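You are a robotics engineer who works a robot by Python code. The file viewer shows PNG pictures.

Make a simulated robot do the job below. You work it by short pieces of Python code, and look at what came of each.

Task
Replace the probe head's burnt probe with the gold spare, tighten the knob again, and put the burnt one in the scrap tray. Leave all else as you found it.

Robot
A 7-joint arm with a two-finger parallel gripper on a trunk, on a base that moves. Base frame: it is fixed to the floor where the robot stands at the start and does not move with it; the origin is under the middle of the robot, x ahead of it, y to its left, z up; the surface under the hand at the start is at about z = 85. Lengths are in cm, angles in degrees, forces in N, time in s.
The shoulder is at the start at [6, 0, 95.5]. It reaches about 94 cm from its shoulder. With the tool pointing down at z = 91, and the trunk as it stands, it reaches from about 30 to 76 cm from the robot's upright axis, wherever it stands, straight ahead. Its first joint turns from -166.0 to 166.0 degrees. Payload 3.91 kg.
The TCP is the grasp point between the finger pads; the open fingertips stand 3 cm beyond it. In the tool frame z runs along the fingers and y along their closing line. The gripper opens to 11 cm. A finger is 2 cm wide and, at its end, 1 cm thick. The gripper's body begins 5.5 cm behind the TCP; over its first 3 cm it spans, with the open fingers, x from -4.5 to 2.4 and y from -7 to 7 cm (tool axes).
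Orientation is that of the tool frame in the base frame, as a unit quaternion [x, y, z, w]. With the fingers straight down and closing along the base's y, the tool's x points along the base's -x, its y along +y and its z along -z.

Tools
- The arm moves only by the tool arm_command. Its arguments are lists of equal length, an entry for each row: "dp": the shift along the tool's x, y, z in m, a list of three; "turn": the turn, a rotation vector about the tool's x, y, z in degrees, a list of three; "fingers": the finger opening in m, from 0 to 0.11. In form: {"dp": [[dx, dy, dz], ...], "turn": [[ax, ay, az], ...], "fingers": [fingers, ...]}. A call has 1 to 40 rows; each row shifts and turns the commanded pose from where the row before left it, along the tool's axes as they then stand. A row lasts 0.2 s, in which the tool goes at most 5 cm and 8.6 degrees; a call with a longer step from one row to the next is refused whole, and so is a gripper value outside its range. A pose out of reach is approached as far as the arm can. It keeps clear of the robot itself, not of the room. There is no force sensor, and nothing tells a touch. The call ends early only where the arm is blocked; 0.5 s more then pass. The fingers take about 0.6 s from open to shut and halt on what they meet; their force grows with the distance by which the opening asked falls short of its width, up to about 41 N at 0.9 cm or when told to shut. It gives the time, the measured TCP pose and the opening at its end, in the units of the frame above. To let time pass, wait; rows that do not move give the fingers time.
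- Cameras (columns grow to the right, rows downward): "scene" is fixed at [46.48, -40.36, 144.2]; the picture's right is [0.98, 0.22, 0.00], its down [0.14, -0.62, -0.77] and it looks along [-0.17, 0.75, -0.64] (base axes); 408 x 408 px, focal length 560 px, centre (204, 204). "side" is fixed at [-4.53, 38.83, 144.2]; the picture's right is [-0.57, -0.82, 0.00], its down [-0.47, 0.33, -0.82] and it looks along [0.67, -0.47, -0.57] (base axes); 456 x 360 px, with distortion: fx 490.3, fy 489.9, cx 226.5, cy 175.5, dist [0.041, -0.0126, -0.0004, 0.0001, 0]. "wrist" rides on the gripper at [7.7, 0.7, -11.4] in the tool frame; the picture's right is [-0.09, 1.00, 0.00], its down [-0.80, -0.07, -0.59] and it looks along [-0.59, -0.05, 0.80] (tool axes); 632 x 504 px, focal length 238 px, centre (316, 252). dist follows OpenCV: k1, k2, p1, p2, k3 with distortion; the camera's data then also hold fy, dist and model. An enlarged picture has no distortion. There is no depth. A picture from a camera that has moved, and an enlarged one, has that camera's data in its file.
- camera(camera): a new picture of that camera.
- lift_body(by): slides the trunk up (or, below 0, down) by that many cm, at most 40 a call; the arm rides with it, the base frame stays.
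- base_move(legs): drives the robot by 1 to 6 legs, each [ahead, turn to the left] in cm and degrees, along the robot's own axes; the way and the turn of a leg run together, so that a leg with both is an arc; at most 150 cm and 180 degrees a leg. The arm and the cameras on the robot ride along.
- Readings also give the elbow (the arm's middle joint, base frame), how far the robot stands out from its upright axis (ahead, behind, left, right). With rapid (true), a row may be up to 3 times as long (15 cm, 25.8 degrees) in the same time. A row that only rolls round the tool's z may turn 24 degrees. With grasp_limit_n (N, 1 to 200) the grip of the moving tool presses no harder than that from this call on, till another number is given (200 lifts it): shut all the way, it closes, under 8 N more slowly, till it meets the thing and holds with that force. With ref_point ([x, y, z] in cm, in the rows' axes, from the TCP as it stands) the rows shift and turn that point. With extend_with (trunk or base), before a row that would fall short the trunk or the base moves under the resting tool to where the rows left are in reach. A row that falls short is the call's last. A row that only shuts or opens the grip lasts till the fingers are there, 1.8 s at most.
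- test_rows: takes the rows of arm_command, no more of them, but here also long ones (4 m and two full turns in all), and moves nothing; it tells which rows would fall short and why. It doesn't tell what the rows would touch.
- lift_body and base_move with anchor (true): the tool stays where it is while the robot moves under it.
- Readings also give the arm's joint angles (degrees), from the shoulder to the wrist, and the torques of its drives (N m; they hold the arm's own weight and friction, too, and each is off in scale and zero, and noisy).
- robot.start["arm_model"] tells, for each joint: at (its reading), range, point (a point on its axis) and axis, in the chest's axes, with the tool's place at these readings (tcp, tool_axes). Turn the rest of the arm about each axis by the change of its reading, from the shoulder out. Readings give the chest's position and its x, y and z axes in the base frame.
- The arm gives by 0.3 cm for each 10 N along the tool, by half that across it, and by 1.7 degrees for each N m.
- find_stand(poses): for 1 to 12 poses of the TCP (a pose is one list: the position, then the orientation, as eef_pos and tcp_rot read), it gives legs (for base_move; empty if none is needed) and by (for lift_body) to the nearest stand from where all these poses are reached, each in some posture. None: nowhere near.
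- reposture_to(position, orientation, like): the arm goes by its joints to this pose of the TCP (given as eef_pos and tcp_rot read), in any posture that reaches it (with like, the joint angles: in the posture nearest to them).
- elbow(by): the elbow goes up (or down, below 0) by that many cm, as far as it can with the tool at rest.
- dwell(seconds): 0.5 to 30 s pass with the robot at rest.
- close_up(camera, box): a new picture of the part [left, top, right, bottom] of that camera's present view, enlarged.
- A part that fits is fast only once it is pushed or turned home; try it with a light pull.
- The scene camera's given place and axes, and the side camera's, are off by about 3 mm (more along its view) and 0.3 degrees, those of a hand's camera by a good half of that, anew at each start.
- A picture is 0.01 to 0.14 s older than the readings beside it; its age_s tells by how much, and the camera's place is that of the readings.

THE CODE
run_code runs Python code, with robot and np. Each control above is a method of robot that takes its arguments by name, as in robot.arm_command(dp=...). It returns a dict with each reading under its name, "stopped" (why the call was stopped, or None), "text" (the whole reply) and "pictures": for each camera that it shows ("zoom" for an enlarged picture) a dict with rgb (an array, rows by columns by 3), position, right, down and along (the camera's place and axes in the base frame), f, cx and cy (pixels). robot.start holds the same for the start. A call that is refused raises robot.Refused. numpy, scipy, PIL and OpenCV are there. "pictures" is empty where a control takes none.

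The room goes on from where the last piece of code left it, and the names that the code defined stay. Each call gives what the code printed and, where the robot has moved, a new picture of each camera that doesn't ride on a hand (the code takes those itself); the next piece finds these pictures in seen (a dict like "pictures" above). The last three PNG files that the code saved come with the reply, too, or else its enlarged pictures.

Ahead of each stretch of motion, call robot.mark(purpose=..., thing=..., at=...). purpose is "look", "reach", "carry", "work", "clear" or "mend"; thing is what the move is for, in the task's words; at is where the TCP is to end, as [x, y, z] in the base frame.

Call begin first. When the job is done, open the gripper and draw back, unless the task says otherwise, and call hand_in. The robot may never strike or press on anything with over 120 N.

Request:
begin()

```text
The code runs in /workdir/runs/start0.
time_s: 0.0
eef_pos: [34.79, 22.01, 113.44]
tcp_rot: [0.0, 1.0, 0.0, 0.0]
gripper_width: 11.01
joint angles: [-33.9, -4.1, 3.2, 99.9, 0.2, 84.2, 37.0]
joint torques: [0.19, -8.0, -0.38, -8.48, -0.14, 0.21, 0.07]
elbow: [6.65, 0.76, 133.64]
trunk travel left (down, up): [-40.0, 21.0]
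robot x, y, heading: [-0.06, 0.01, 0.1]
stands out: [40.3, 25.0, 29.0, 25.8]
chest position: [-0.09, 0.04, 95.47]
chest axes: [[1.0, 0.0, 0.0], [0.0, 1.0, -0.0001], [0.0, 0.0001, 1.0]]
at 0 s; pictures: scene, side
```

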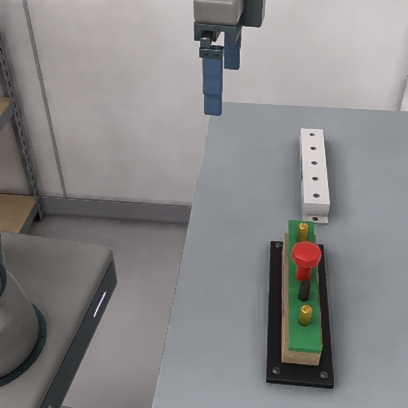

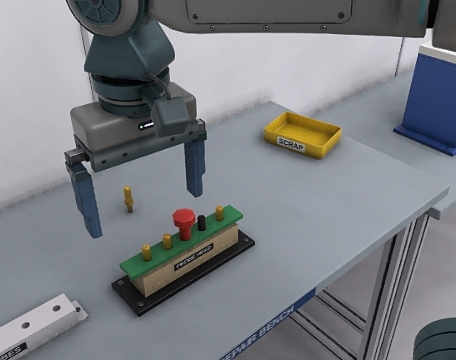

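```python
from PIL import Image
import json
print(robot.start.keys())
print(robot.start['arm_model'])
print(robot.start['text'])
def save(p,name,scale=1):
    im=Image.fromarray(np.asarray(p['rgb']).astype(np.uint8))
    if scale!=1: im=im.resize((int(im.width*scale),int(im.height*scale)),Image.LANCZOS)
    im.save(name)
def info(p): return {k:(v if k!='rgb' else np.asarray(v).shape) for k,v in p.items()}
r=robot.close_up(camera='side',box=[100,170,270,320]); z1=r['pictures']['zoom']; print(info(z1)); save(z1,'a.png')
r=robot.close_up(camera='scene',box=[215,210,385,400]); z2=r['pictures']['zoom']; print(info(z2)); save(z2,'b.png')
r=robot.camera(camera='wrist'); w0=r['pictures']['wrist']; print(info(w0)); save(w0,'c.png',1.5)
```

```text
dict_keys(['stopped', 'text', 'time_s', 'eef_pos', 'tcp_rot', 'gripper_width', 'joint angles', 'joint torques', 'elbow', 'trunk travel left (down, up)', 'robot x, y, heading', 'stands out', 'chest position', 'chest axes', 'pictures', 'arm_model'])
{'at': [-33.86, -4.13, 3.19, 99.91, 0.23, 84.21, 37.02], 'range': [[-164.0, 164.0], [-84.0, 118.0], [-147.0, 147.0], [2.0, 147.0], [-164.0, 164.0], [-115.0, 115.0], [-172.0, 172.0]], 'point': [[6.0, -0.01, -15.99], [6.0, -0.01, 0.01], [5.32, -0.47, 11.38], [6.74, 0.73, 38.18], [15.93, 7.68, 40.81], [34.83, 21.94, 38.41], [34.83, 21.94, 31.41]], 'axis': [[0.0, 0.0001, -1.0], [-0.5572, 0.8304, 0.0001], [-0.0598, -0.0402, 0.9974], [-0.6025, 0.7981, -0.0039], [0.7943, 0.5991, -0.1007], [-0.6022, 0.7983, 0.0001], [0.0, 0.0001, -1.0]], 'slides': [False, False, False, False, False, False, False], 'tcp': [34.83, 21.94, 17.91], 'tool_axes': [[-1.0, 0.0, 0.0], [0.0, 1.0, 0.0001], [0.0, 0.0001, -1.0]]}
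time_s: 0.0
eef_pos: [34.79, 22.01, 113.44]
tcp_rot: [0.0, 1.0, 0.0, 0.0]
gripper_width: 11.01
joint angles: [-33.9, -4.1, 3.2, 99.9, 0.2, 84.2, 37.0]
joint torques: [0.19, -8.0, -0.38, -8.48, -0.14, 0.21, 0.07]
elbow: [6.65, 0.76, 133.64]
trunk travel left (down, up): [-40.0, 21.0]
robot x, y, heading: [-0.06, 0.01, 0.1]
stands out: [40.3, 25.0, 29.0, 25.8]
chest position: [-0.09, 0.04, 95.47]
chest axes: [[1.0, 0.0, 0.0], [0.0, 1.0, -0.0001], [0.0, 0.0001, 1.0]]
{'position': array([ -4.53,  38.83, 144.2 ]), 'right': array([-0.5695, -0.822 ,  0.    ]), 'down': array([-0.4694,  0.3252, -0.8209]), 'along': array([ 0.6748, -0.4675, -0.5711]), 'f': 1178.5, 'cx': 327.3, 'cy': 13.1, 'age_s': 0.074, 'rgb': (360, 456, 3)}
{'position': array([ 46.48, -40.36, 144.2 ]), 'right': array([0.976 , 0.2178, 0.    ]), 'down': array([ 0.1392, -0.6241, -0.7689]), 'along': array([-0.1674,  0.7504, -0.6394]), 'f': 1203.6, 'cx': -2.1, 'cy': -12.9, 'age_s': 0.076, 'rgb': (408, 408, 3)}
{'position': array([ 27.11,  22.63, 124.97]), 'right': array([ 0.0878,  0.9961, -0.0022]), 'down': array([ 0.8015, -0.0693,  0.594 ]), 'along': array([ 0.5916, -0.054 , -0.8044]), 'f': 237.6, 'cx': 316.0, 'cy': 252.0, 'age_s': 0.034, 'rgb': (504, 632, 3)}
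at 0 s; pictures: a.png, b.png, c.png
```

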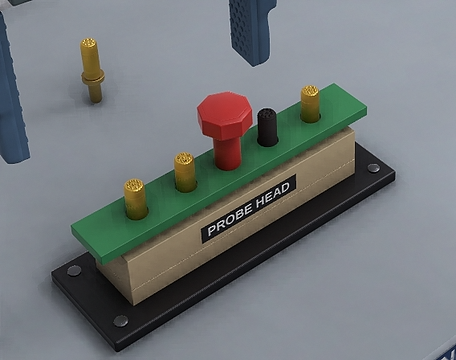

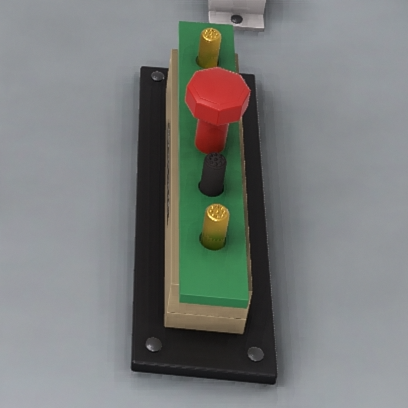

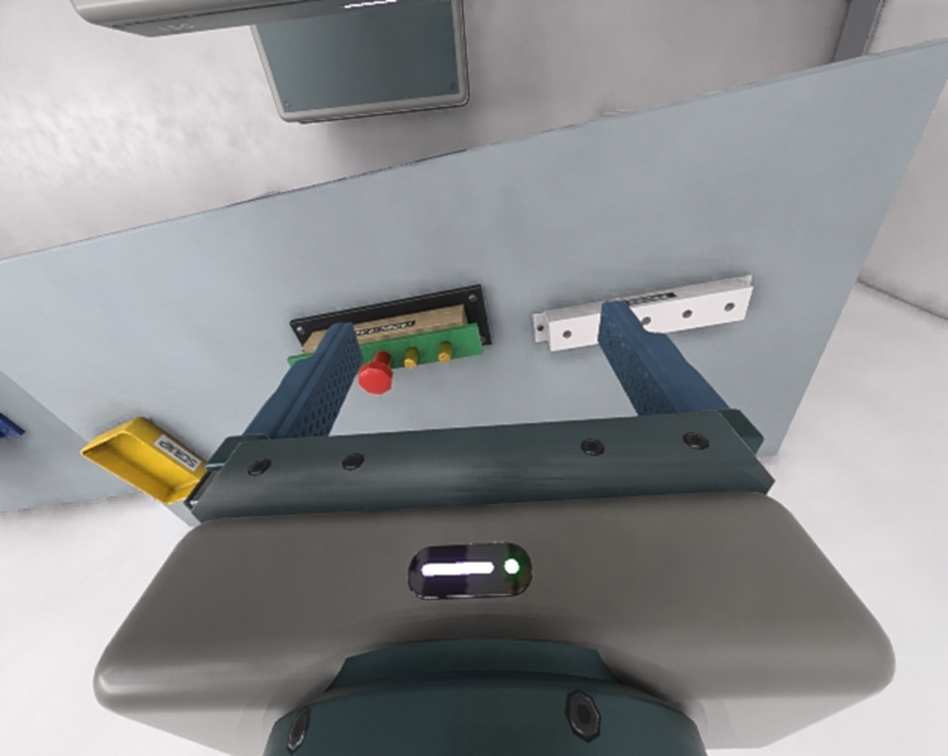

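```python
def cu(cam,box,name=None,scale=2):
    r=robot.close_up(camera=cam,box=box); z=r['pictures']['zoom']
    if name: save(z,name,scale)
    return z
zs1=cu('side',[90,170,166,230],'a.png')
zs2=cu('side',[160,195,246,255],'b.png')
zs3=cu('side',[110,230,190,295],'c.png')
for z in (zs1,zs2,zs3): print(info(z))
```

```text
{'position': array([ -4.53,  38.83, 144.2 ]), 'right': array([-0.5695, -0.822 ,  0.    ]), 'down': array([-0.4694,  0.3252, -0.8209]), 'along': array([ 0.6748, -0.4675, -0.5711]), 'f': 2939.7, 'cx': 817.3, 'cy': 32.7, 'age_s': 0.074, 'rgb': (360, 456, 3)}
{'position': array([ -4.53,  38.83, 144.2 ]), 'right': array([-0.5695, -0.822 ,  0.    ]), 'down': array([-0.4694,  0.3252, -0.8209]), 'along': array([ 0.6748, -0.4675, -0.5711]), 'f': 2602.2, 'cx': 352.6, 'cy': -82.8, 'age_s': 0.074, 'rgb': (360, 456, 3)}
{'position': array([ -4.53,  38.83, 144.2 ]), 'right': array([-0.5695, -0.822 ,  0.    ]), 'down': array([-0.4694,  0.3252, -0.8209]), 'along': array([ 0.6748, -0.4675, -0.5711]), 'f': 2718.2, 'cx': 651.1, 'cy': -301.9, 'age_s': 0.074, 'rgb': (360, 456, 3)}
at 0 s; pictures: a.png, b.png, c.png
```

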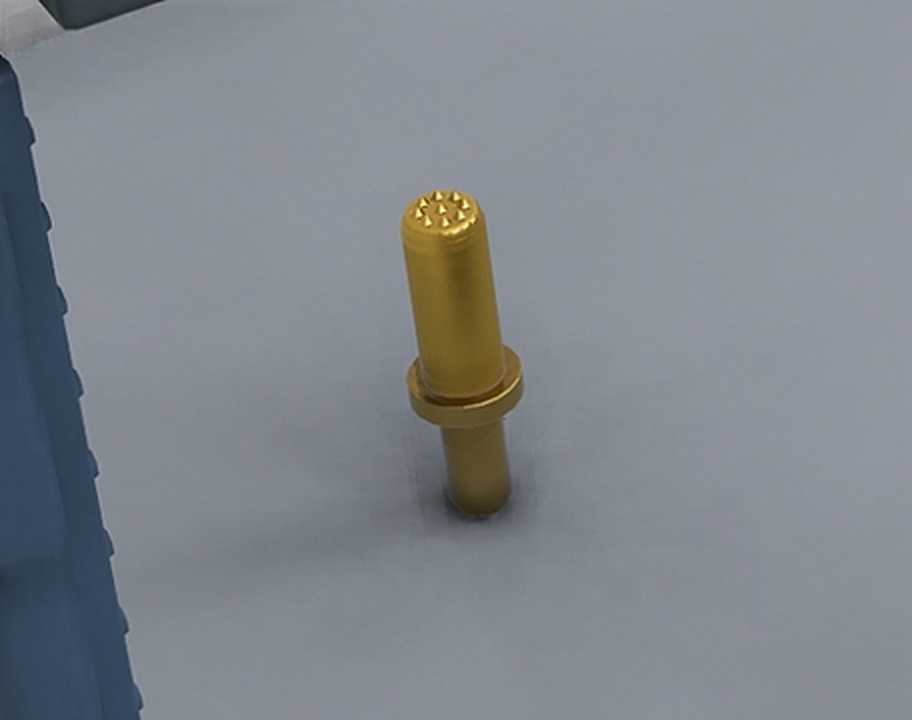

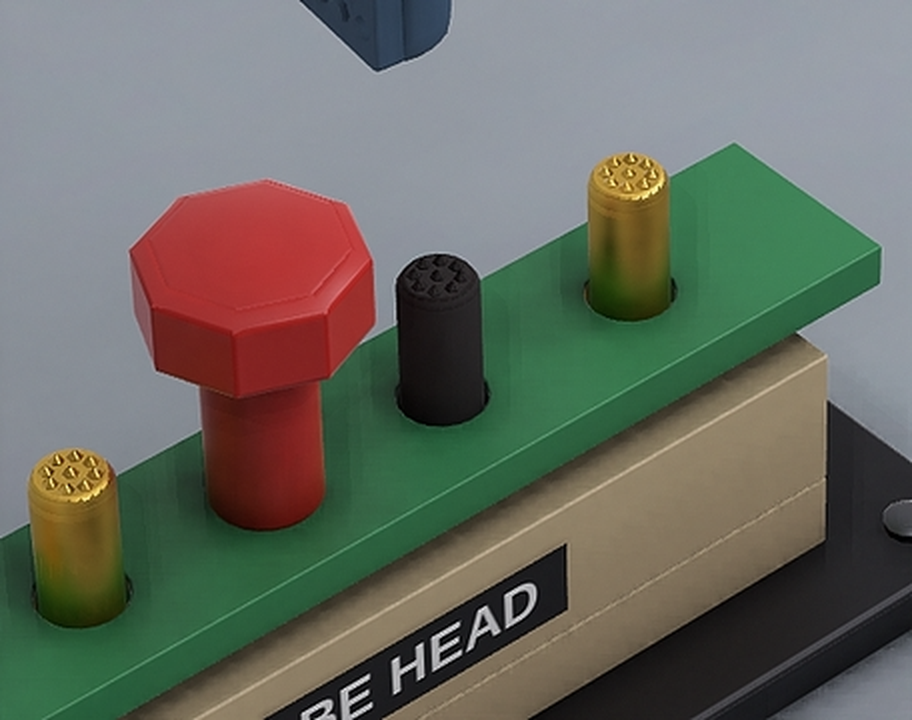

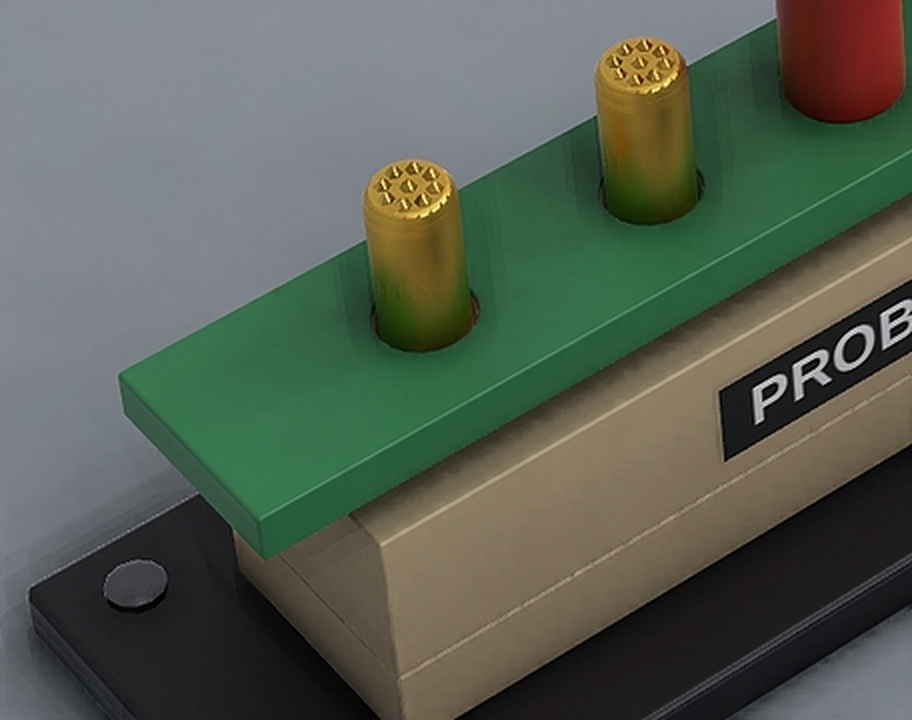

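```python
zc1=cu('scene',[270,215,340,285],'a.png')
zc2=cu('scene',[270,275,340,345],'b.png')
zc3=cu('scene',[255,325,340,400],'c.png')
for z in (zc1,zc2,zc3): print(info(z))
```

```text
{'position': array([ 46.48, -40.36, 144.2 ]), 'right': array([0.976 , 0.2178, 0.    ]), 'down': array([ 0.1392, -0.6241, -0.7689]), 'along': array([-0.1674,  0.7504, -0.6394]), 'f': 3266.8, 'cx': -384.7, 'cy': -64.1, 'age_s': 0.076, 'rgb': (408, 408, 3)}
{'position': array([ 46.48, -40.36, 144.2 ]), 'right': array([0.976 , 0.2178, 0.    ]), 'down': array([ 0.1392, -0.6241, -0.7689]), 'along': array([-0.1674,  0.7504, -0.6394]), 'f': 3266.8, 'cx': -384.7, 'cy': -413.8, 'age_s': 0.076, 'rgb': (408, 408, 3)}
{'position': array([ 46.48, -40.36, 144.2 ]), 'right': array([0.976 , 0.2178, 0.    ]), 'down': array([ 0.1392, -0.6241, -0.7689]), 'along': array([-0.1674,  0.7504, -0.6394]), 'f': 2690.3, 'cx': -244.8, 'cy': -556.8, 'age_s': 0.076, 'rgb': (408, 408, 3)}
at 0 s; pictures: a.png, b.png, c.png
```

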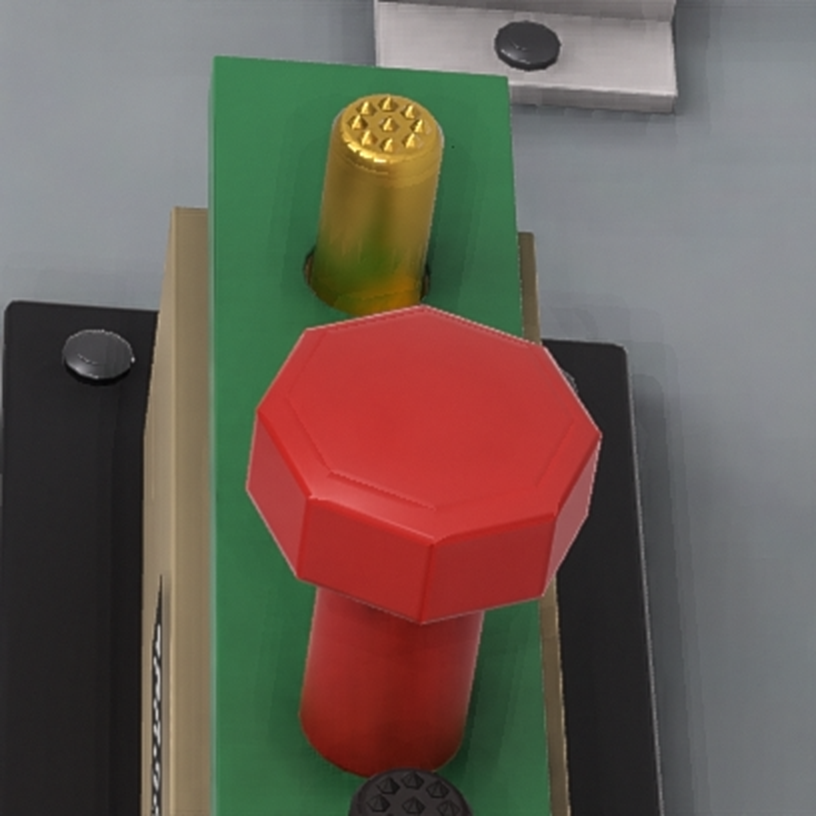

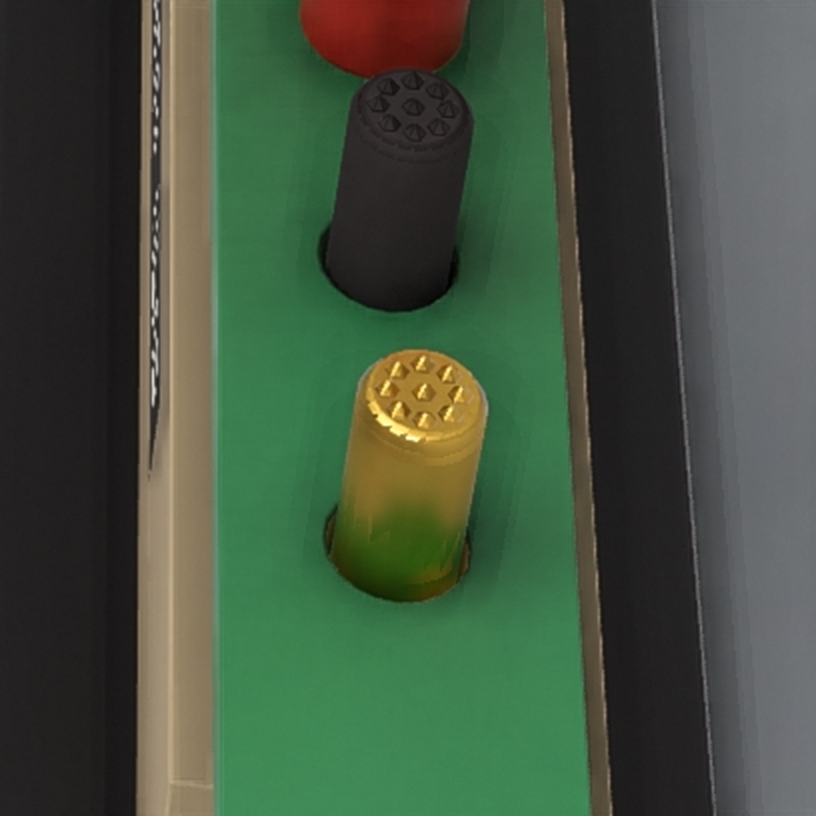

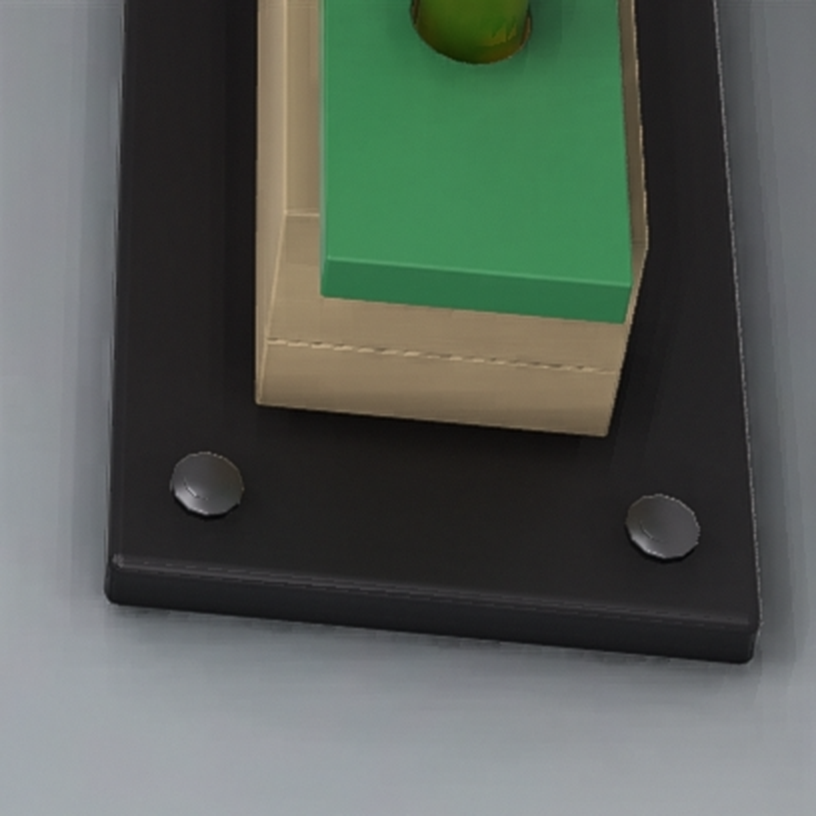

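```python
zs4=cu('side',[0,275,100,360],'a.png')
zs5=cu('side',[255,95,355,170],'b.png')
zw1=cu('wrist',[185,170,335,280],'c.png')
for z in (zs4,zs5,zw1): print(info(z))
```

```text
{'position': array([ -4.53,  38.83, 144.2 ]), 'right': array([-0.5695, -0.822 ,  0.    ]), 'down': array([-0.4694,  0.3252, -0.8209]), 'along': array([ 0.6748, -0.4675, -0.5711]), 'f': 2084.6, 'cx': 972.0, 'cy': -420.0, 'age_s': 0.074, 'rgb': (360, 456, 3)}
{'position': array([ -4.53,  38.83, 144.2 ]), 'right': array([-0.5695, -0.822 ,  0.    ]), 'down': array([-0.4694,  0.3252, -0.8209]), 'along': array([ 0.6748, -0.4675, -0.5711]), 'f': 2243.1, 'cx': -130.5, 'cy': 376.3, 'age_s': 0.074, 'rgb': (360, 456, 3)}
{'position': array([ 27.11,  22.63, 124.97]), 'right': array([ 0.0878,  0.9961, -0.0022]), 'down': array([ 0.8015, -0.0693,  0.594 ]), 'along': array([ 0.5916, -0.054 , -0.8044]), 'f': 1001.3, 'cx': 551.9, 'cy': 365.8, 'age_s': 0.034, 'rgb': (504, 632, 3)}
at 0 s; pictures: a.png, b.png, c.png
```

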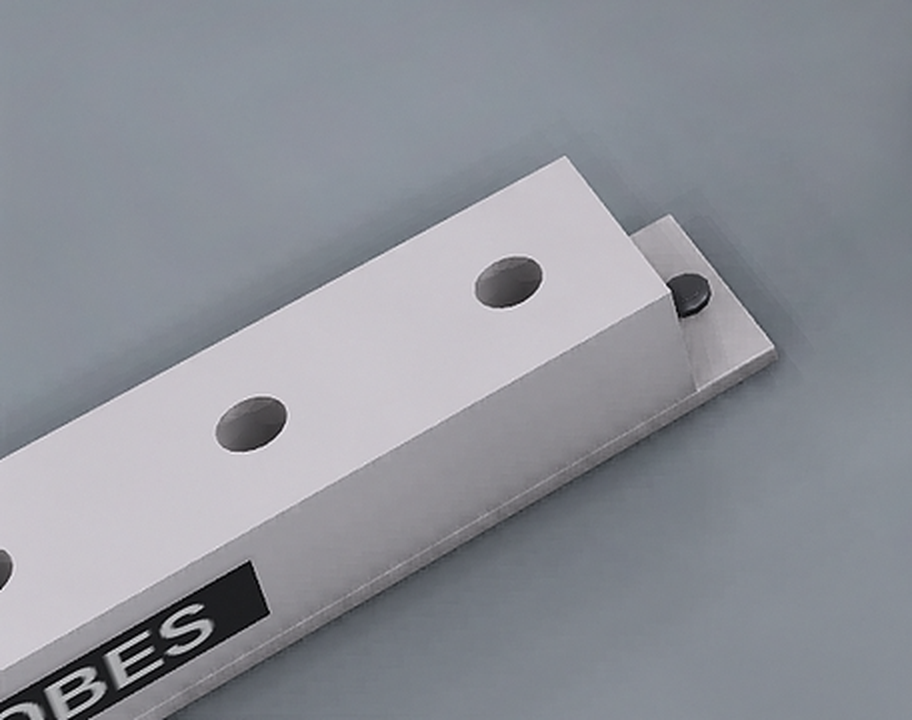

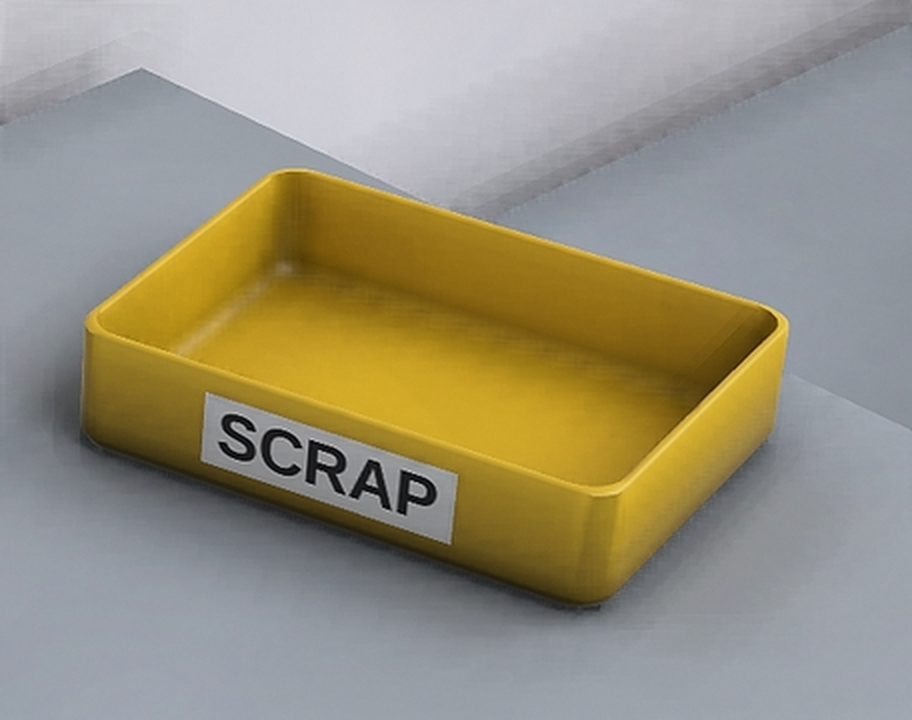

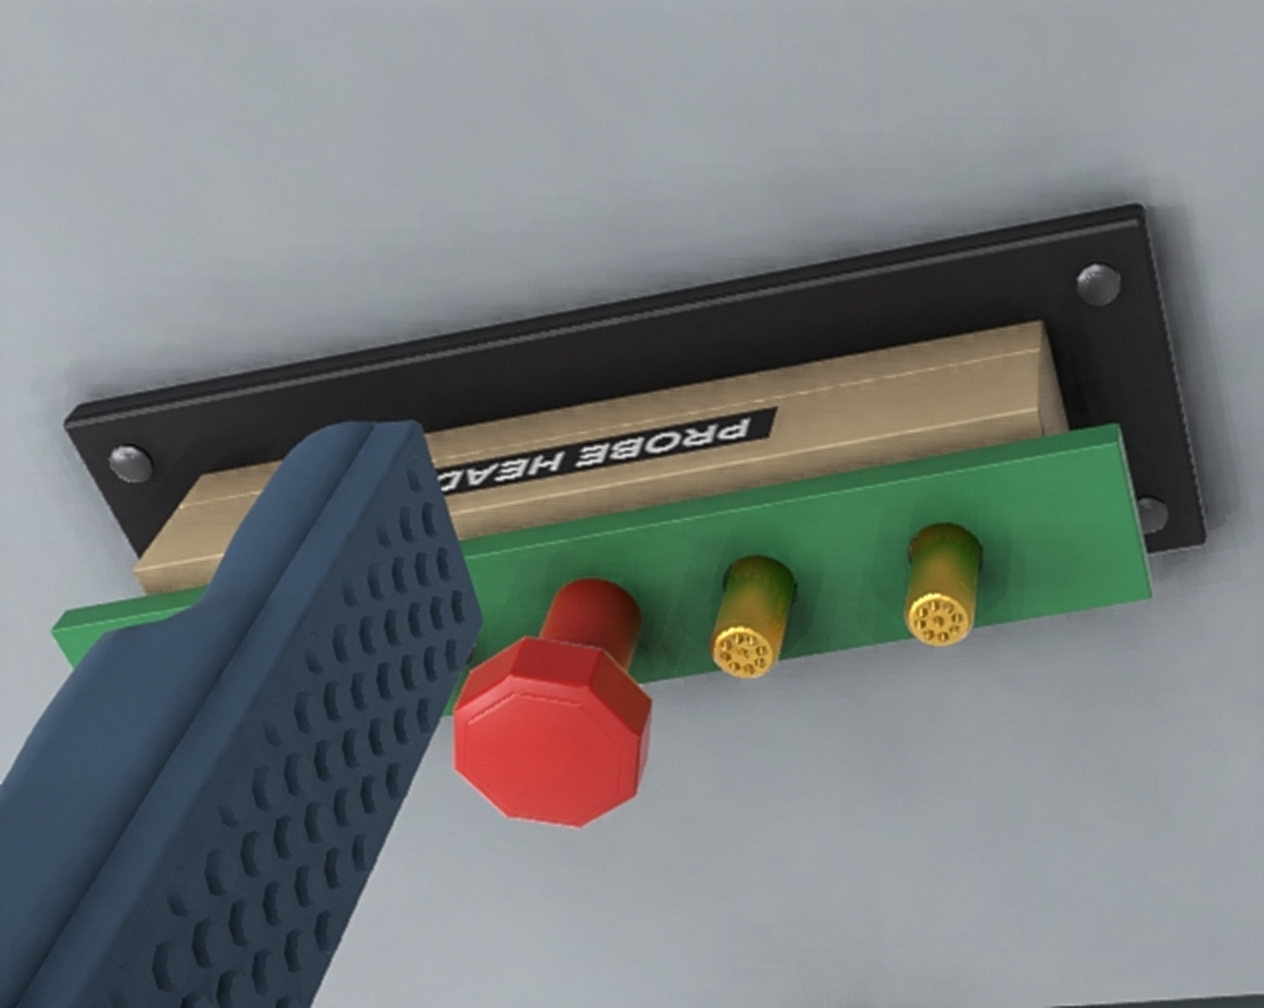

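```python
from scipy.spatial.transform import Rotation as Rot
from scipy.optimize import least_squares
np.set_printoptions(precision=2,suppress=True,linewidth=150)
def ray(p,u,v,s=2):
    u=u/s; v=v/s
    d=np.array(p['along'])+np.array(p['right'])*(u-p['cx'])/p['f']+np.array(p['down'])*(v-p['cy'])/p['f']
    return np.array(p['position'],float),d/np.linalg.norm(d)
def tri(*obs):
    A=np.zeros((3,3));b=np.zeros(3);rs=[]
    for o in obs:
        c,d=ray(*o); M=np.eye(3)-np.outer(d,d);A+=M;b+=M@c;rs.append((c,M))
    x=np.linalg.solve(A,b)
    return x,np.array([np.linalg.norm(M@(x-c)) for c,M in rs])
def onz(p,u,v,z,s=2):
    c,d=ray(p,u,v,s); return c+d*(z-c[2])/d[2]
def proj(p,X,s=2):
    q=np.array(X,float)-np.array(p['position']); zz=q@np.array(p['along'])
    return np.stack([(p['cx']+p['f']*(q@np.array(p['right']))/zz)*s,(p['cy']+p['f']*(q@np.array(p['down']))/zz)*s],-1)
OBS={
'P1':[(zs3,408,187),(zc1,389,125),(zw1,939,620)],
'P2':[(zs3,640,63),(zs2,71,473),(zw1,745,652)],
'P3':[(zs2,437,276),(zc2,412,107)],
'P4':[(zs2,629,173),(zc2,423,392)],
'A':[(zs3,261,520),(zc1,215,57),(zw1,1116,443)],
'B':[(zs3,120,376),(zc1,509,77),(zw1,1151,598)],
'C':[(zs2,880,248),(zc3,326,258),(zw1,53,631)],
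'D':[(zs2,735,144),(zc3,630,284)],
'Cb':[(zs2,880,283),(zc3,323,295),(zw1,67,611)],
'Ab':[(zs3,264,559),(zw1,1116,424)],
'K':[(zs2,252,254),(zc1,428,422),(zw1,549,750)],
'scr1':[(zs3,135,583),(zw1,1148,515)],
'scr2':[(zc1,98,355),(zw1,1098,284)],
'scr3':[(zc3,207,483),(zw1,130,463),(zs2,910,518)],
'blkC':[(zs2,826,356),(zw1,137,572),(zc3,287,213)],
'blkCb':[(zs2,826,540),(zw1,202,474),(zc3,257,404)],
'blkA':[(zs3,383,545),(zw1,1037,408),(zc1,174,208)],
'baseC':[(zc3,108,600),(zw1,78,404)],
}
for k,o in OBS.items(): print(k,*tri(*o))
```

```text
P1 [47.33 17.73 93.31] [0.18 0.05 0.18]
P2 [48.63 13.5  92.2 ] [0.02 0.02 0.04]
P3 [48.4   7.22 93.23] [0.07 0.07]
P4 [48.81  3.41 93.25] [0.08 0.08]
A [45.17 21.27 90.88] [0.2  0.07 0.19]
B [48.72 21.68 90.87] [0.22 0.08 0.2 ]
C [47.51 -0.61 90.94] [0.22 0.04 0.22]
D [50.98 -0.14 90.84] [0.09 0.09]
Cb [47.52 -0.62 90.21] [0.23 0.06 0.21]
Ab [45.81 21.11 89.22] [0.04 0.04]
K [48.09 10.54 95.58] [0.16 0.04 0.15]
scr1 [50.49 21.45 84.82] [0.06 0.06]
scr2 [44.2  20.9  86.04] [0.03 0.03]
scr3 [46.46 -0.58 85.92] [0.08 0.2  0.22]
blkC [47.    0.84 89.73] [0.21 0.21 0.05]
blkCb [46.94  0.8  85.78] [0.22 0.19 0.08]
blkA [44.93 19.73 89.68] [0.19 0.18 0.08]
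baseC [45.51 -1.86 85.09] [0.01 0.01]
at 0 s; pictures: none, as the robot has not moved
```

```python
zf1=cu('scene',[185,45,260,120],'a.png')
zf2=cu('side',[60,185,136,245],'b.png')
zf3=cu('side',[160,145,236,205],'c.png')
r0=robot.start
T0p=np.array(r0['eef_pos']); T0R=Rot.from_quat(r0['tcp_rot']).as_matrix()
for z,n in ((zf1,'scene'),(zf2,'s2'),(zf3,'s3')):
    for sy in (-1,1):
        for sx in (-1,1):
            X=T0p+T0R@np.array([sx*1.0,sy*5.5,3.0]); print(n,sx,sy,proj(z,X))
```

```text
scene -1 -1 [387.09 712.37]
scene 1 -1 [206.88 691.93]
scene -1 1 [563.68 262.02]
scene 1 1 [402.6  245.86]
s2 -1 -1 [1516.24   43.54]
s2 1 -1 [1625.32  146.84]
s2 -1 1 [440.73 465.98]
s2 1 1 [532.15 591.12]
s3 -1 -1 [320.51 523.32]
s3 1 -1 [429.43 626.47]
s3 -1 1 [-753.51  945.17]
s3 1 1 [-662.22 1070.14]
at 0 s; pictures: a.png, b.png, c.png
```

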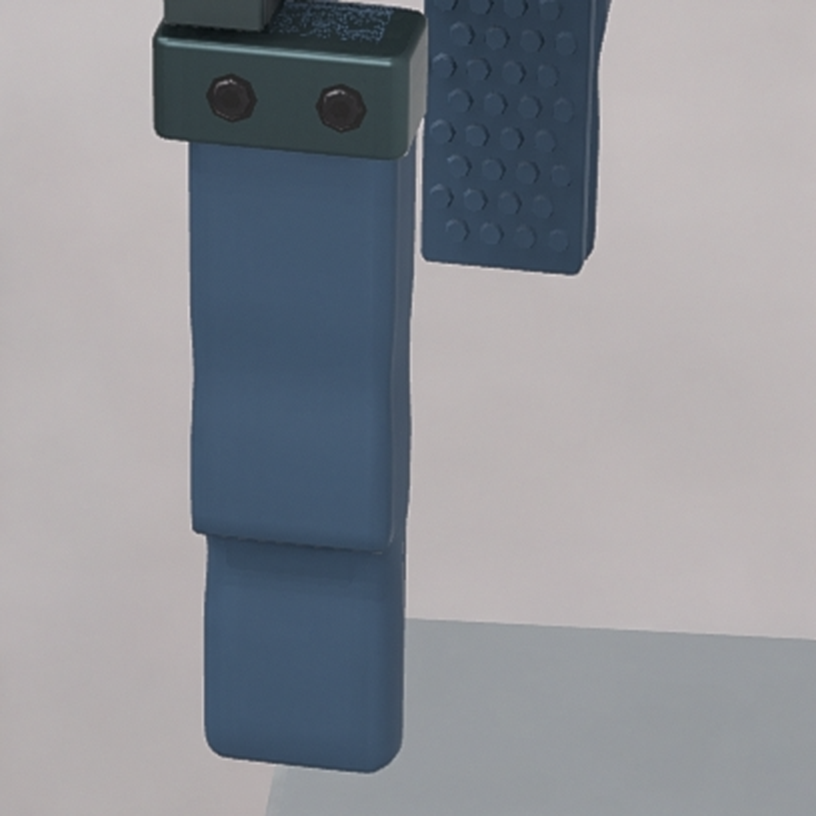

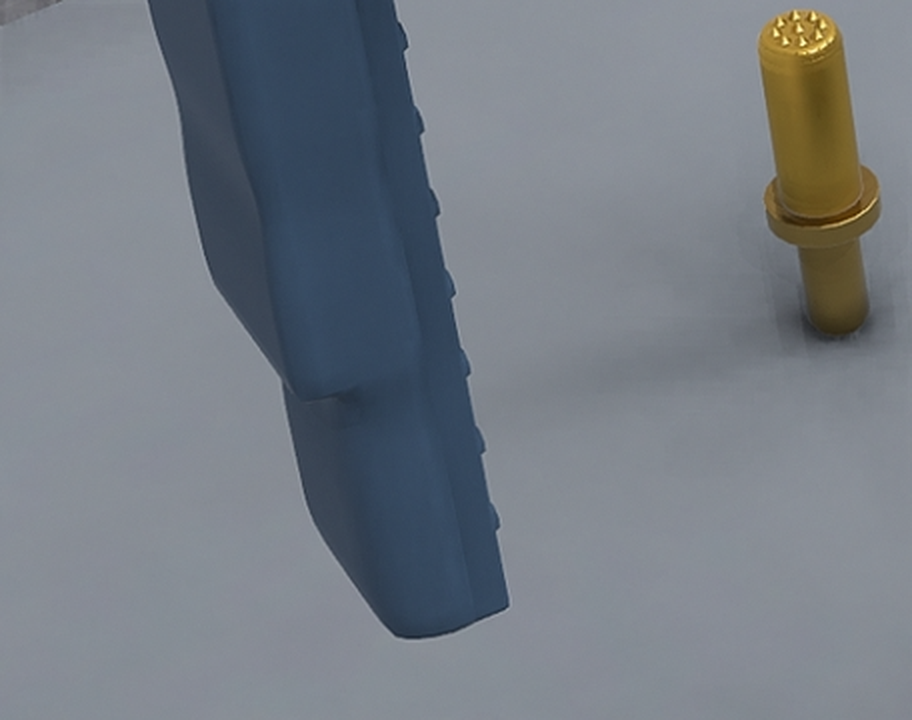

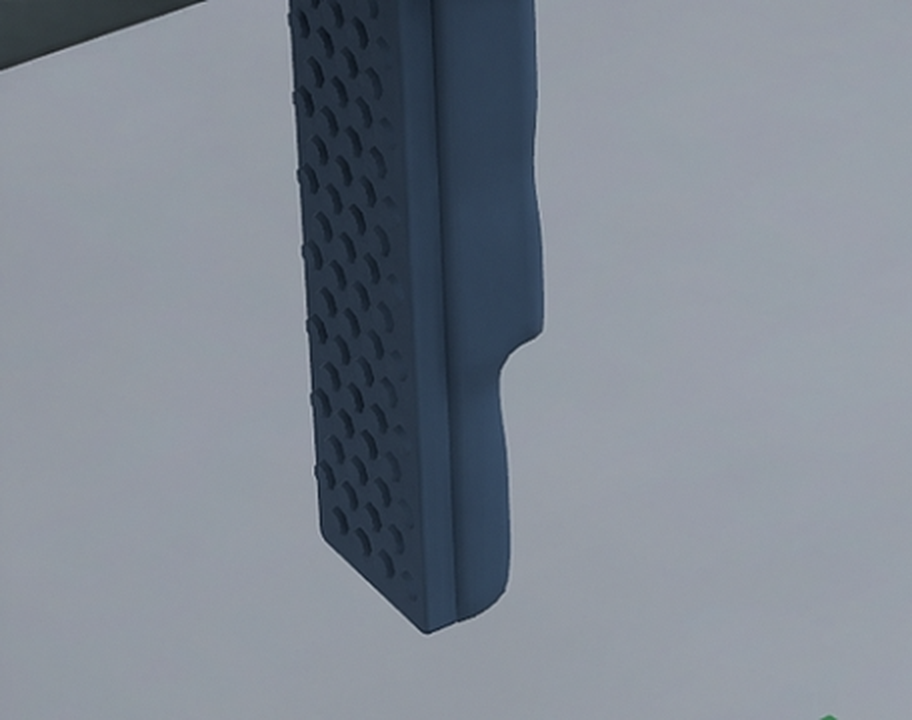

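```python
zf4=cu('wrist',[170,195,276,280],'a.png',1.5)
zf5=cu('wrist',[380,185,486,270],'b.png',1.5)
zw2=cu('wrist',[345,165,515,260],'c.png',2)
for z,n in ((zf4,'w4'),(zf5,'w5')):
    for sy in (-1,1):
        for sx in (-1,1):
            X=T0p+T0R@np.array([sx*1.0,sy*5.5,3.0]); print(n,sx,sy,proj(z,X,1.5))
```

```text
w4 -1 -1 [647.78 353.01]
w4 1 -1 [576.14 129.45]
w4 -1 1 [2022.91  250.19]
w4 1 1 [2054.31   10.08]
w5 -1 -1 [-1219.87   441.96]
w5 1 -1 [-1291.51   218.4 ]
w5 -1 1 [155.26 339.14]
w5 1 1 [186.66  99.03]
at 0 s; pictures: a.png, b.png, c.png
```

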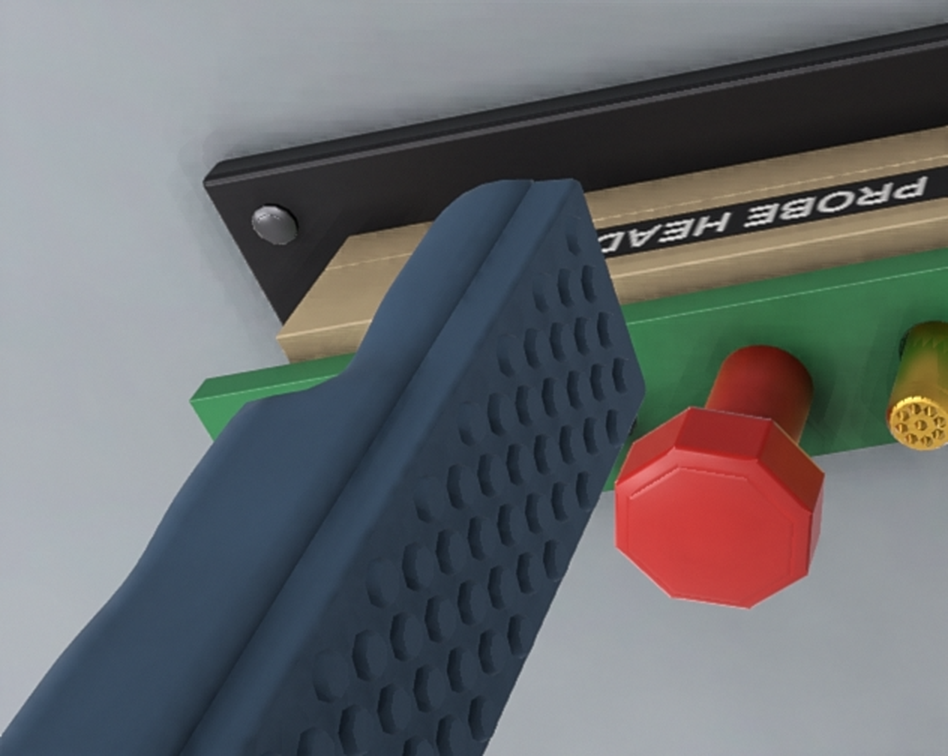

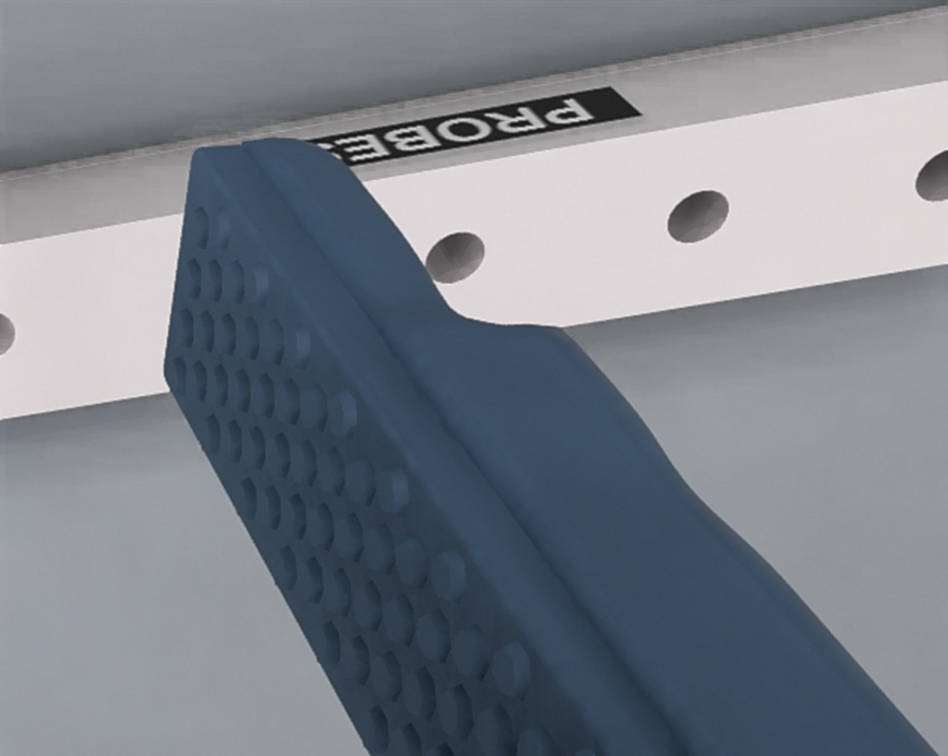

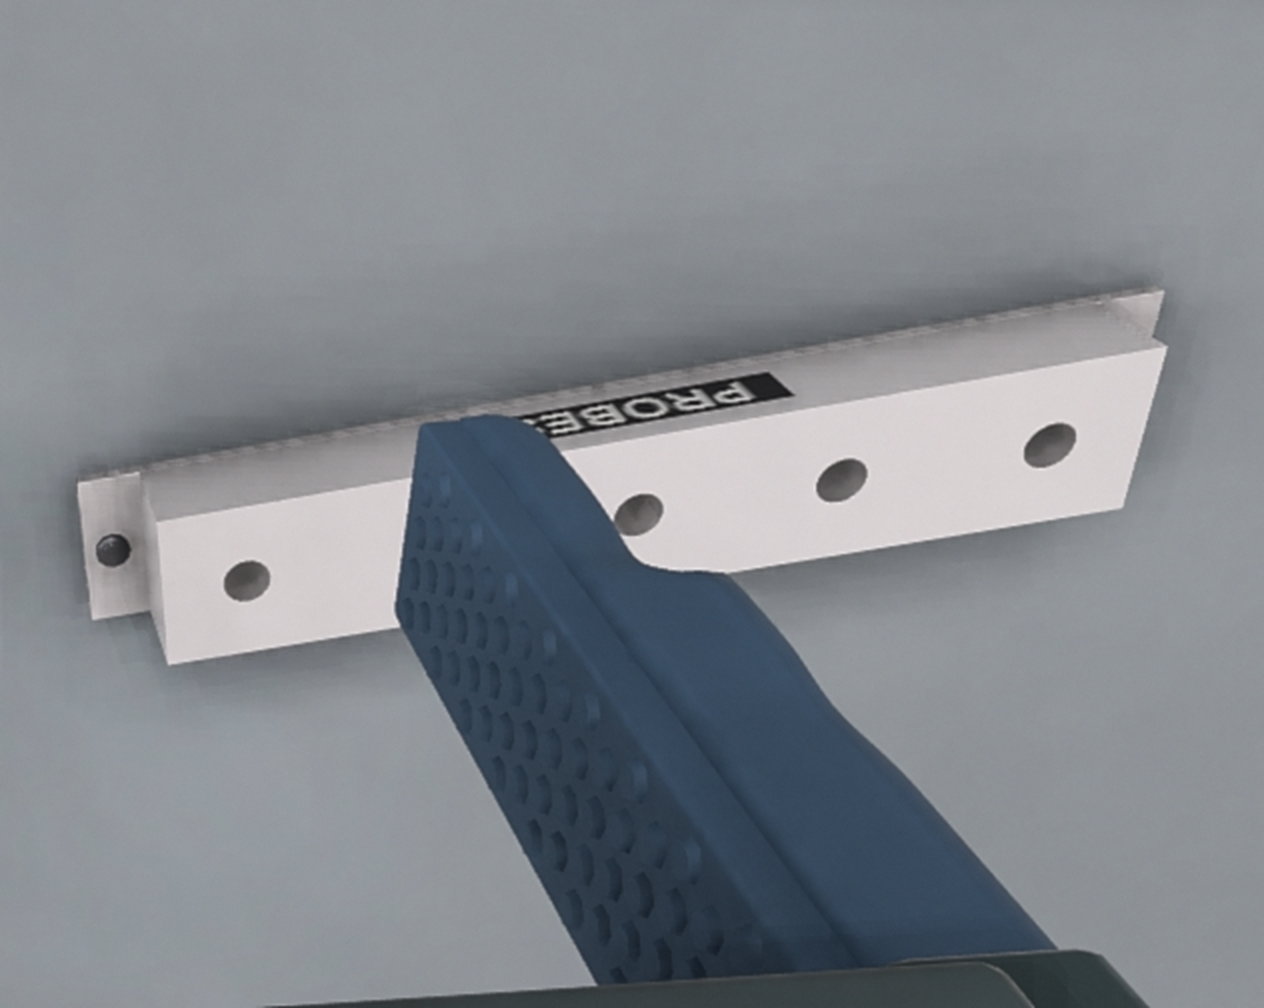

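```python
print(r0['eef_pos'],r0['tcp_rot'],r0['joint angles'])
def camR(p): 
    M=np.stack([p['right'],p['down'],p['along']],1).astype(float)
    U,_,Vt=np.linalg.svd(M); return U@Vt
Rtc=T0R.T@camR(w0); ptc=T0R.T@(np.array(w0['position'])-T0p); print(Rtc,ptc)
def camid(p):
    c=np.array(p['position'])
    if np.linalg.norm(c-[46.48,-40.36,144.2])<1.5: return 'scene'
    if np.linalg.norm(c-[-4.53,38.83,144.2])<1.5: return 'side'
    return 'wrist'
def toolpose(p):
    R=camR(p)@Rtc.T; return np.array(p['position'])-R@ptc,R
CORR={k:np.zeros(6) for k in ('scene','side','wrist')}
def fix(p,C=None):
    C=C or CORR; c=C[camid(p)]; R=camR(p)
    return np.array(p['position'])+R@c[:3], R@Rot.from_rotvec(np.radians(c[3:])).as_matrix()
def proj(p,X,s=2,C=None):
    c,R=fix(p,C); q=(np.array(X,float)-c)@R
    return np.stack([(p['cx']+p['f']*q[...,0]/q[...,2])*s,(p['cy']+p['f']*q[...,1]/q[...,2])*s],-1)
def ray(p,u,v,s=2):
    c,R=fix(p); d=R@np.array([(u/s-p['cx'])/p['f'],(v/s-p['cy'])/p['f'],1]); return c,d/np.linalg.norm(d)
OBS.pop('scr1'); OBS.pop('baseC')
OBS['R1']=[(zs4,509,282),(zw2,247,581)]
OBS['Rscr']=[(zs4,688,293),(zw2,113,550),(zc1,528,44)]
OBS['Rc1']=[(zs4,671,291),(zw2,159,521)]
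OBS['Rc2']=[(zs4,566,156),(zw2,169,664)]
OBS['Rf1']=[(zs4,775,346),(zw2,78,483),(zc1,377,72)][:2]
OBS['Rf2']=[(zs4,669,214),(zw2,92,619),(zc1,676,96)]
FOBS=[(zf4,1,-1,578,178,1.5),(zf4,-1,-1,647,392,1.5),(zf5,1,1,194,147,1.5),(zf5,-1,1,163,381,1.5),
      (zf1,1,1,421,260,2),(zf1,-1,1,580,276,2),(zf3,-1,-1,322,537,2),(zf3,1,-1,427,636,2),(zf2,1,1,510,607,2)]
FOBS=[f+(T0p,T0R,11.0) for f in FOBS]
PT={}
def BA(verbose=True):
    names=list(OBS); X0=np.array([tri(*OBS[n])[0] for n in names])
    def unpack(x):
        C={k:x[6*i:6*i+6] for i,k in enumerate(('scene','side','wrist'))}
        return C,x[18:21],x[21:].reshape(-1,3)
    def res(x,lab=None):
        C,fg,X=unpack(x); r=[]
        for k,(sp,sr) in (('scene',(.3,.3)),('side',(.3,.3)),('wrist',(.17,.17))):
            r+=list(C[k][:3]/[sp,sp,sp*1.5])+list(C[k][3:]/sr)
        r+=list((fg-[0.97,0,3])/[.08,.05,.1])
        for n,P in zip(names,X):
            for o in OBS[n]:
                s=o[3] if len(o)>3 else 2
                e=(proj(o[0],P,s,C)-o[1:3]); 
                dist=np.linalg.norm(P-o[0]['position']); ecm=e/s/o[0]['f']*dist
                r+=list(ecm/0.03)
                if lab is not None: lab.append((n,camid(o[0]),ecm))
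        for p,sx,sy,u,v,s,tp,tR,w in FOBS:
            P=tp+tR@np.array([sx*fg[0],sy*(w/2+fg[1]),fg[2]])
            e=proj(p,P,s,C)-(u,v); ecm=e/s/p['f']*np.linalg.norm(P-p['position']); r+=list(ecm/0.04)
            if lab is not None: lab.append(('f%d%d'%(sx,sy),camid(p),ecm))
        return np.array(r)
    x0=np.r_[CORR['scene'],CORR['side'],CORR['wrist'],0.97,0,3,X0.ravel()]
    s=least_squares(res,x0,loss='soft_l1',f_scale=2)
    C,fg,X=unpack(s.x); CORR.update(C); PT.update(dict(zip(names,X)))
    lab=[];res(s.x,lab)
    if verbose:
        print(C,fg)
        for n in names: print(n,PT[n])
    for l in lab:
        if np.linalg.norm(l[2])>0.05: print('  big',l)
BA()
```

```text
[34.79, 22.01, 113.44] [0.0, 1.0, 0.0, 0.0] [-33.9, -4.1, 3.2, 99.9, 0.2, 84.2, 37.0]
[[-0.09 -0.8  -0.59]
 [ 1.   -0.07 -0.05]
 [ 0.   -0.59  0.8 ]] [  7.68   0.62 -11.53]
{'scene': array([ 0.11, -0.24,  0.05,  0.  , -0.29,  0.19]), 'side': array([-0.03, -0.04,  0.27,  0.09,  0.07,  0.01]), 'wrist': array([-0.06, -0.32, -0.11, -0.03,  0.08,  0.03])} [0.98 0.05 2.98]
P1 [46.99 17.72 93.59]
P2 [47.29 13.99 93.7 ]
P3 [48.14  7.2  93.58]
P4 [48.56  3.41 93.59]
A [44.82 21.23 91.21]
B [48.36 21.63 91.18]
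C [47.21 -0.51 91.18]
D [50.72 -0.13 91.19]
Cb [47.22 -0.52 90.46]
Ab [44.86 21.24 90.43]
K [47.77 10.58 95.8 ]
scr2 [43.82 20.95 86.19]
scr3 [46.15 -0.48 86.2 ]
blkC [46.69  0.94 89.98]
blkCb [46.63  0.89 86.06]
blkA [44.58 19.71 90.01]
R1 [48.49 31.7  88.02]
Rscr [48.75 28.89 85.58]
Rc1 [46.64 29.53 88.13]
Rc2 [50.65 29.94 88.05]
Rf1 [46.89 28.03 85.42]
Rf2 [50.81 28.46 85.41]
at 0 s; pictures: none, as the robot has not moved
```

```python
K=PT['K']
for nm,z,pts in (('scene',zc1,[(423,306),(541,343),(600,436),(556,513),(432,543),(309,498),(259,410),(305,330)]),
              ('side',zs2,[(267,180),(349,203),(373,257),(329,314),(235,333),(154,307),(130,250),(176,197)])):
    V=np.array([onz(z,u,v,95.7) for u,v in pts]); c=V.mean(0); d=V-c
    print(nm,c,np.hypot(d[:,0],d[:,1]),np.degrees(np.arctan2(d[:,1],d[:,0]))%45)
print('knob lower vertex',tri((zc1,299,578),(zs2,373,320)), onz(zc1,422,624,94.5), onz(zc1,432,543,95.7))
print('neck',onz(zc1,300,712,91.19),onz(zc1,467,722,91.19))
# table height from base corner
print('base corners',onz(zc3,115,560,86.0),onz(zc3,112,603,85.2),onz(zc3,755,620,86.0),onz(zc3,748,662,85.2))
print('spare',onz(zs1,479,497,85.3), [ (h,onz(zs1,442,209,85.2+h)) for h in (5,5.5,6,6.5)])
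print('tray',[onz(zs5,u,v,88.2) for u,v in ((80,325),(290,163),(797,315),(605,503))],[onz(zs5,u,v,85.2) for u,v in ((85,445),(590,607))])
```

```text
scene [47.78 10.7  95.7 ] [1.77 1.81 1.79 1.78 1.8  1.8  1.77 1.79] [6.35 8.3  5.24 7.57 6.   6.61 6.89 6.44]
side [47.92 10.48 95.7 ] [1.74 1.81 1.78 1.81 1.78 1.78 1.79 1.81] [6.84 6.68 8.31 7.1  6.58 7.27 7.03 7.56]
knob lower vertex (array([46.69,  9.18, 94.65]), array([0.03, 0.03])) [48.    8.91 94.5 ] [47.97  8.91 95.7 ]
neck [46.89 10.54 91.19] [48.7  10.79 91.19]
base corners [45.19 -1.68 86.  ] [45.22 -1.76 85.2 ] [52.92 -0.82 86.  ] [52.95 -0.89 85.2 ]
spare [65.89 12.25 85.3 ] [(5, array([66.85, 11.82, 90.2 ])), (5.5, array([66.19, 12.07, 90.7 ])), (6, array([65.53, 12.32, 91.2 ])), (6.5, array([64.87, 12.57, 91.7 ]))]
tray [array([ 72.58, -25.24,  88.2 ]), array([ 76.34, -35.42,  88.2 ]), array([ 62.59, -40.55,  88.2 ]), array([ 58.7 , -30.14,  88.2 ])] [array([ 71.73, -24.89,  85.2 ]), array([ 58.78, -30.18,  85.2 ])]
at 0 s; pictures: none, as the robot has not moved
```

```python
from scipy.interpolate import PchipInterpolator
R0=Rot.from_quat([0,1,0,0]).as_matrix()
def Rpsi(psi): return Rot.from_euler('z',psi,degrees=True).as_matrix()@R0
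CMD={'p':T0p.copy(),'psi':0.0,'f':11.0}
LAST={'r':r0}
def rows_from(P,S,F,start=None):
    st=start or CMD; p=np.array(st['p'],float); psi=st['psi']; dp=[];tn=[]
    for q,s in zip(P,S):
        d=Rpsi(psi).T@(np.array(q)-p)/100; dp.append([float(x) for x in d]); tn.append([0.0,0.0,float(-(s-psi))]); p=np.array(q,float); psi=s
    return dict(dp=dp,turn=tn,fingers=[float(np.clip(f/100,0,0.11)) for f in F])
def plan(wps,v=4.0,w=8.4,ease=2,nmin=1,start=None):
    """wps: list of (pos,psi,f); a smooth path through them; v cm/row, w deg/row"""
    st=start or CMD
    W=np.array([np.r_[st['p'],st['psi'],st['f']]]+[np.r_[a,b,c] for a,b,c in wps],float)
    seg=np.maximum(np.maximum(np.linalg.norm(np.diff(W[:,:3],axis=0),axis=1)/v,np.abs(np.diff(W[:,3]))/w),1e-3)
    t=np.r_[0,np.cumsum(seg)]
    f=PchipInterpolator(t,W,axis=0); tt=np.linspace(0,t[-1],600); D=f(tt)
    c=np.maximum(np.maximum(np.linalg.norm(np.diff(D[:,:3],axis=0),axis=1)/v,np.abs(np.diff(D[:,3]))/w),1e-7); c=np.r_[0,np.cumsum(c)]
    n=max(nmin,1)
    while True:
        sp=np.array([min(1,(i+1)/(ease+1),(n-i)/(ease+1)) for i in range(n)])
        if c[-1]/sp.sum()*sp.max()<=1.0: break
        n+=1
    u=np.cumsum(sp)/sp.sum()*c[-1]; Q=f(np.interp(u,c,tt)); Q[-1]=W[-1]
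    return Q
def meas(r=None):
    r=r or LAST['r']; R=Rot.from_quat(r['tcp_rot']).as_matrix(); M=R@R0.T
    psi=np.degrees(np.arctan2(M[1,0],M[0,0])); psi=CMD['psi']+((psi-CMD['psi']+180)%360-180)
    return np.array(r['eef_pos']),psi,np.degrees(R[:2,2])
def rep(r):
    p,psi,tl=meas(r)
    print('t',r['time_s'],'pos',p,'err',p-CMD['p'],'psi %.2f (cmd %.1f)'%(psi,CMD['psi']),'tilt',tl,'w',r['gripper_width'],'stop',r['stopped'])
    print('   q',r['joint angles'],'tau',r['joint torques'])
def run(Q,quiet=False,**kw):
    Q=np.array(Q,float)
    for i in range(0,len(Q),40):
        q=Q[i:i+40]; rows=rows_from(q[:,:3],q[:,3],q[:,4])
        r=robot.arm_command(**rows,**kw); LAST['r']=r
        CMD.update(p=q[-1,:3].copy(),psi=q[-1,3],f=q[-1,4])
        if not quiet or r['stopped']: rep(r)
        if r['stopped']: print(r['text']); break
    return r
def test(Q):
    Q=np.array(Q,float); r=robot.test_rows(**rows_from(Q[:,:3],Q[:,3],Q[:,4])); print(r['text'])
KXY=np.array([47.78,10.58])
Q=plan([(np.r_[KXY,100.5],-151,5.5)]); print(len(Q)); test(Q)
Q2=np.vstack([Q,[np.r_[KXY,97.1,-151,5.5]]]+[[np.r_[KXY,97.1,-151+22.5*i,5.5]] for i in range(1,16)])
print(len(Q2)); test(Q2)
```

```text
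20
every row is in reach
36
every row is in reach
at 0 s; pictures: scene, side
```

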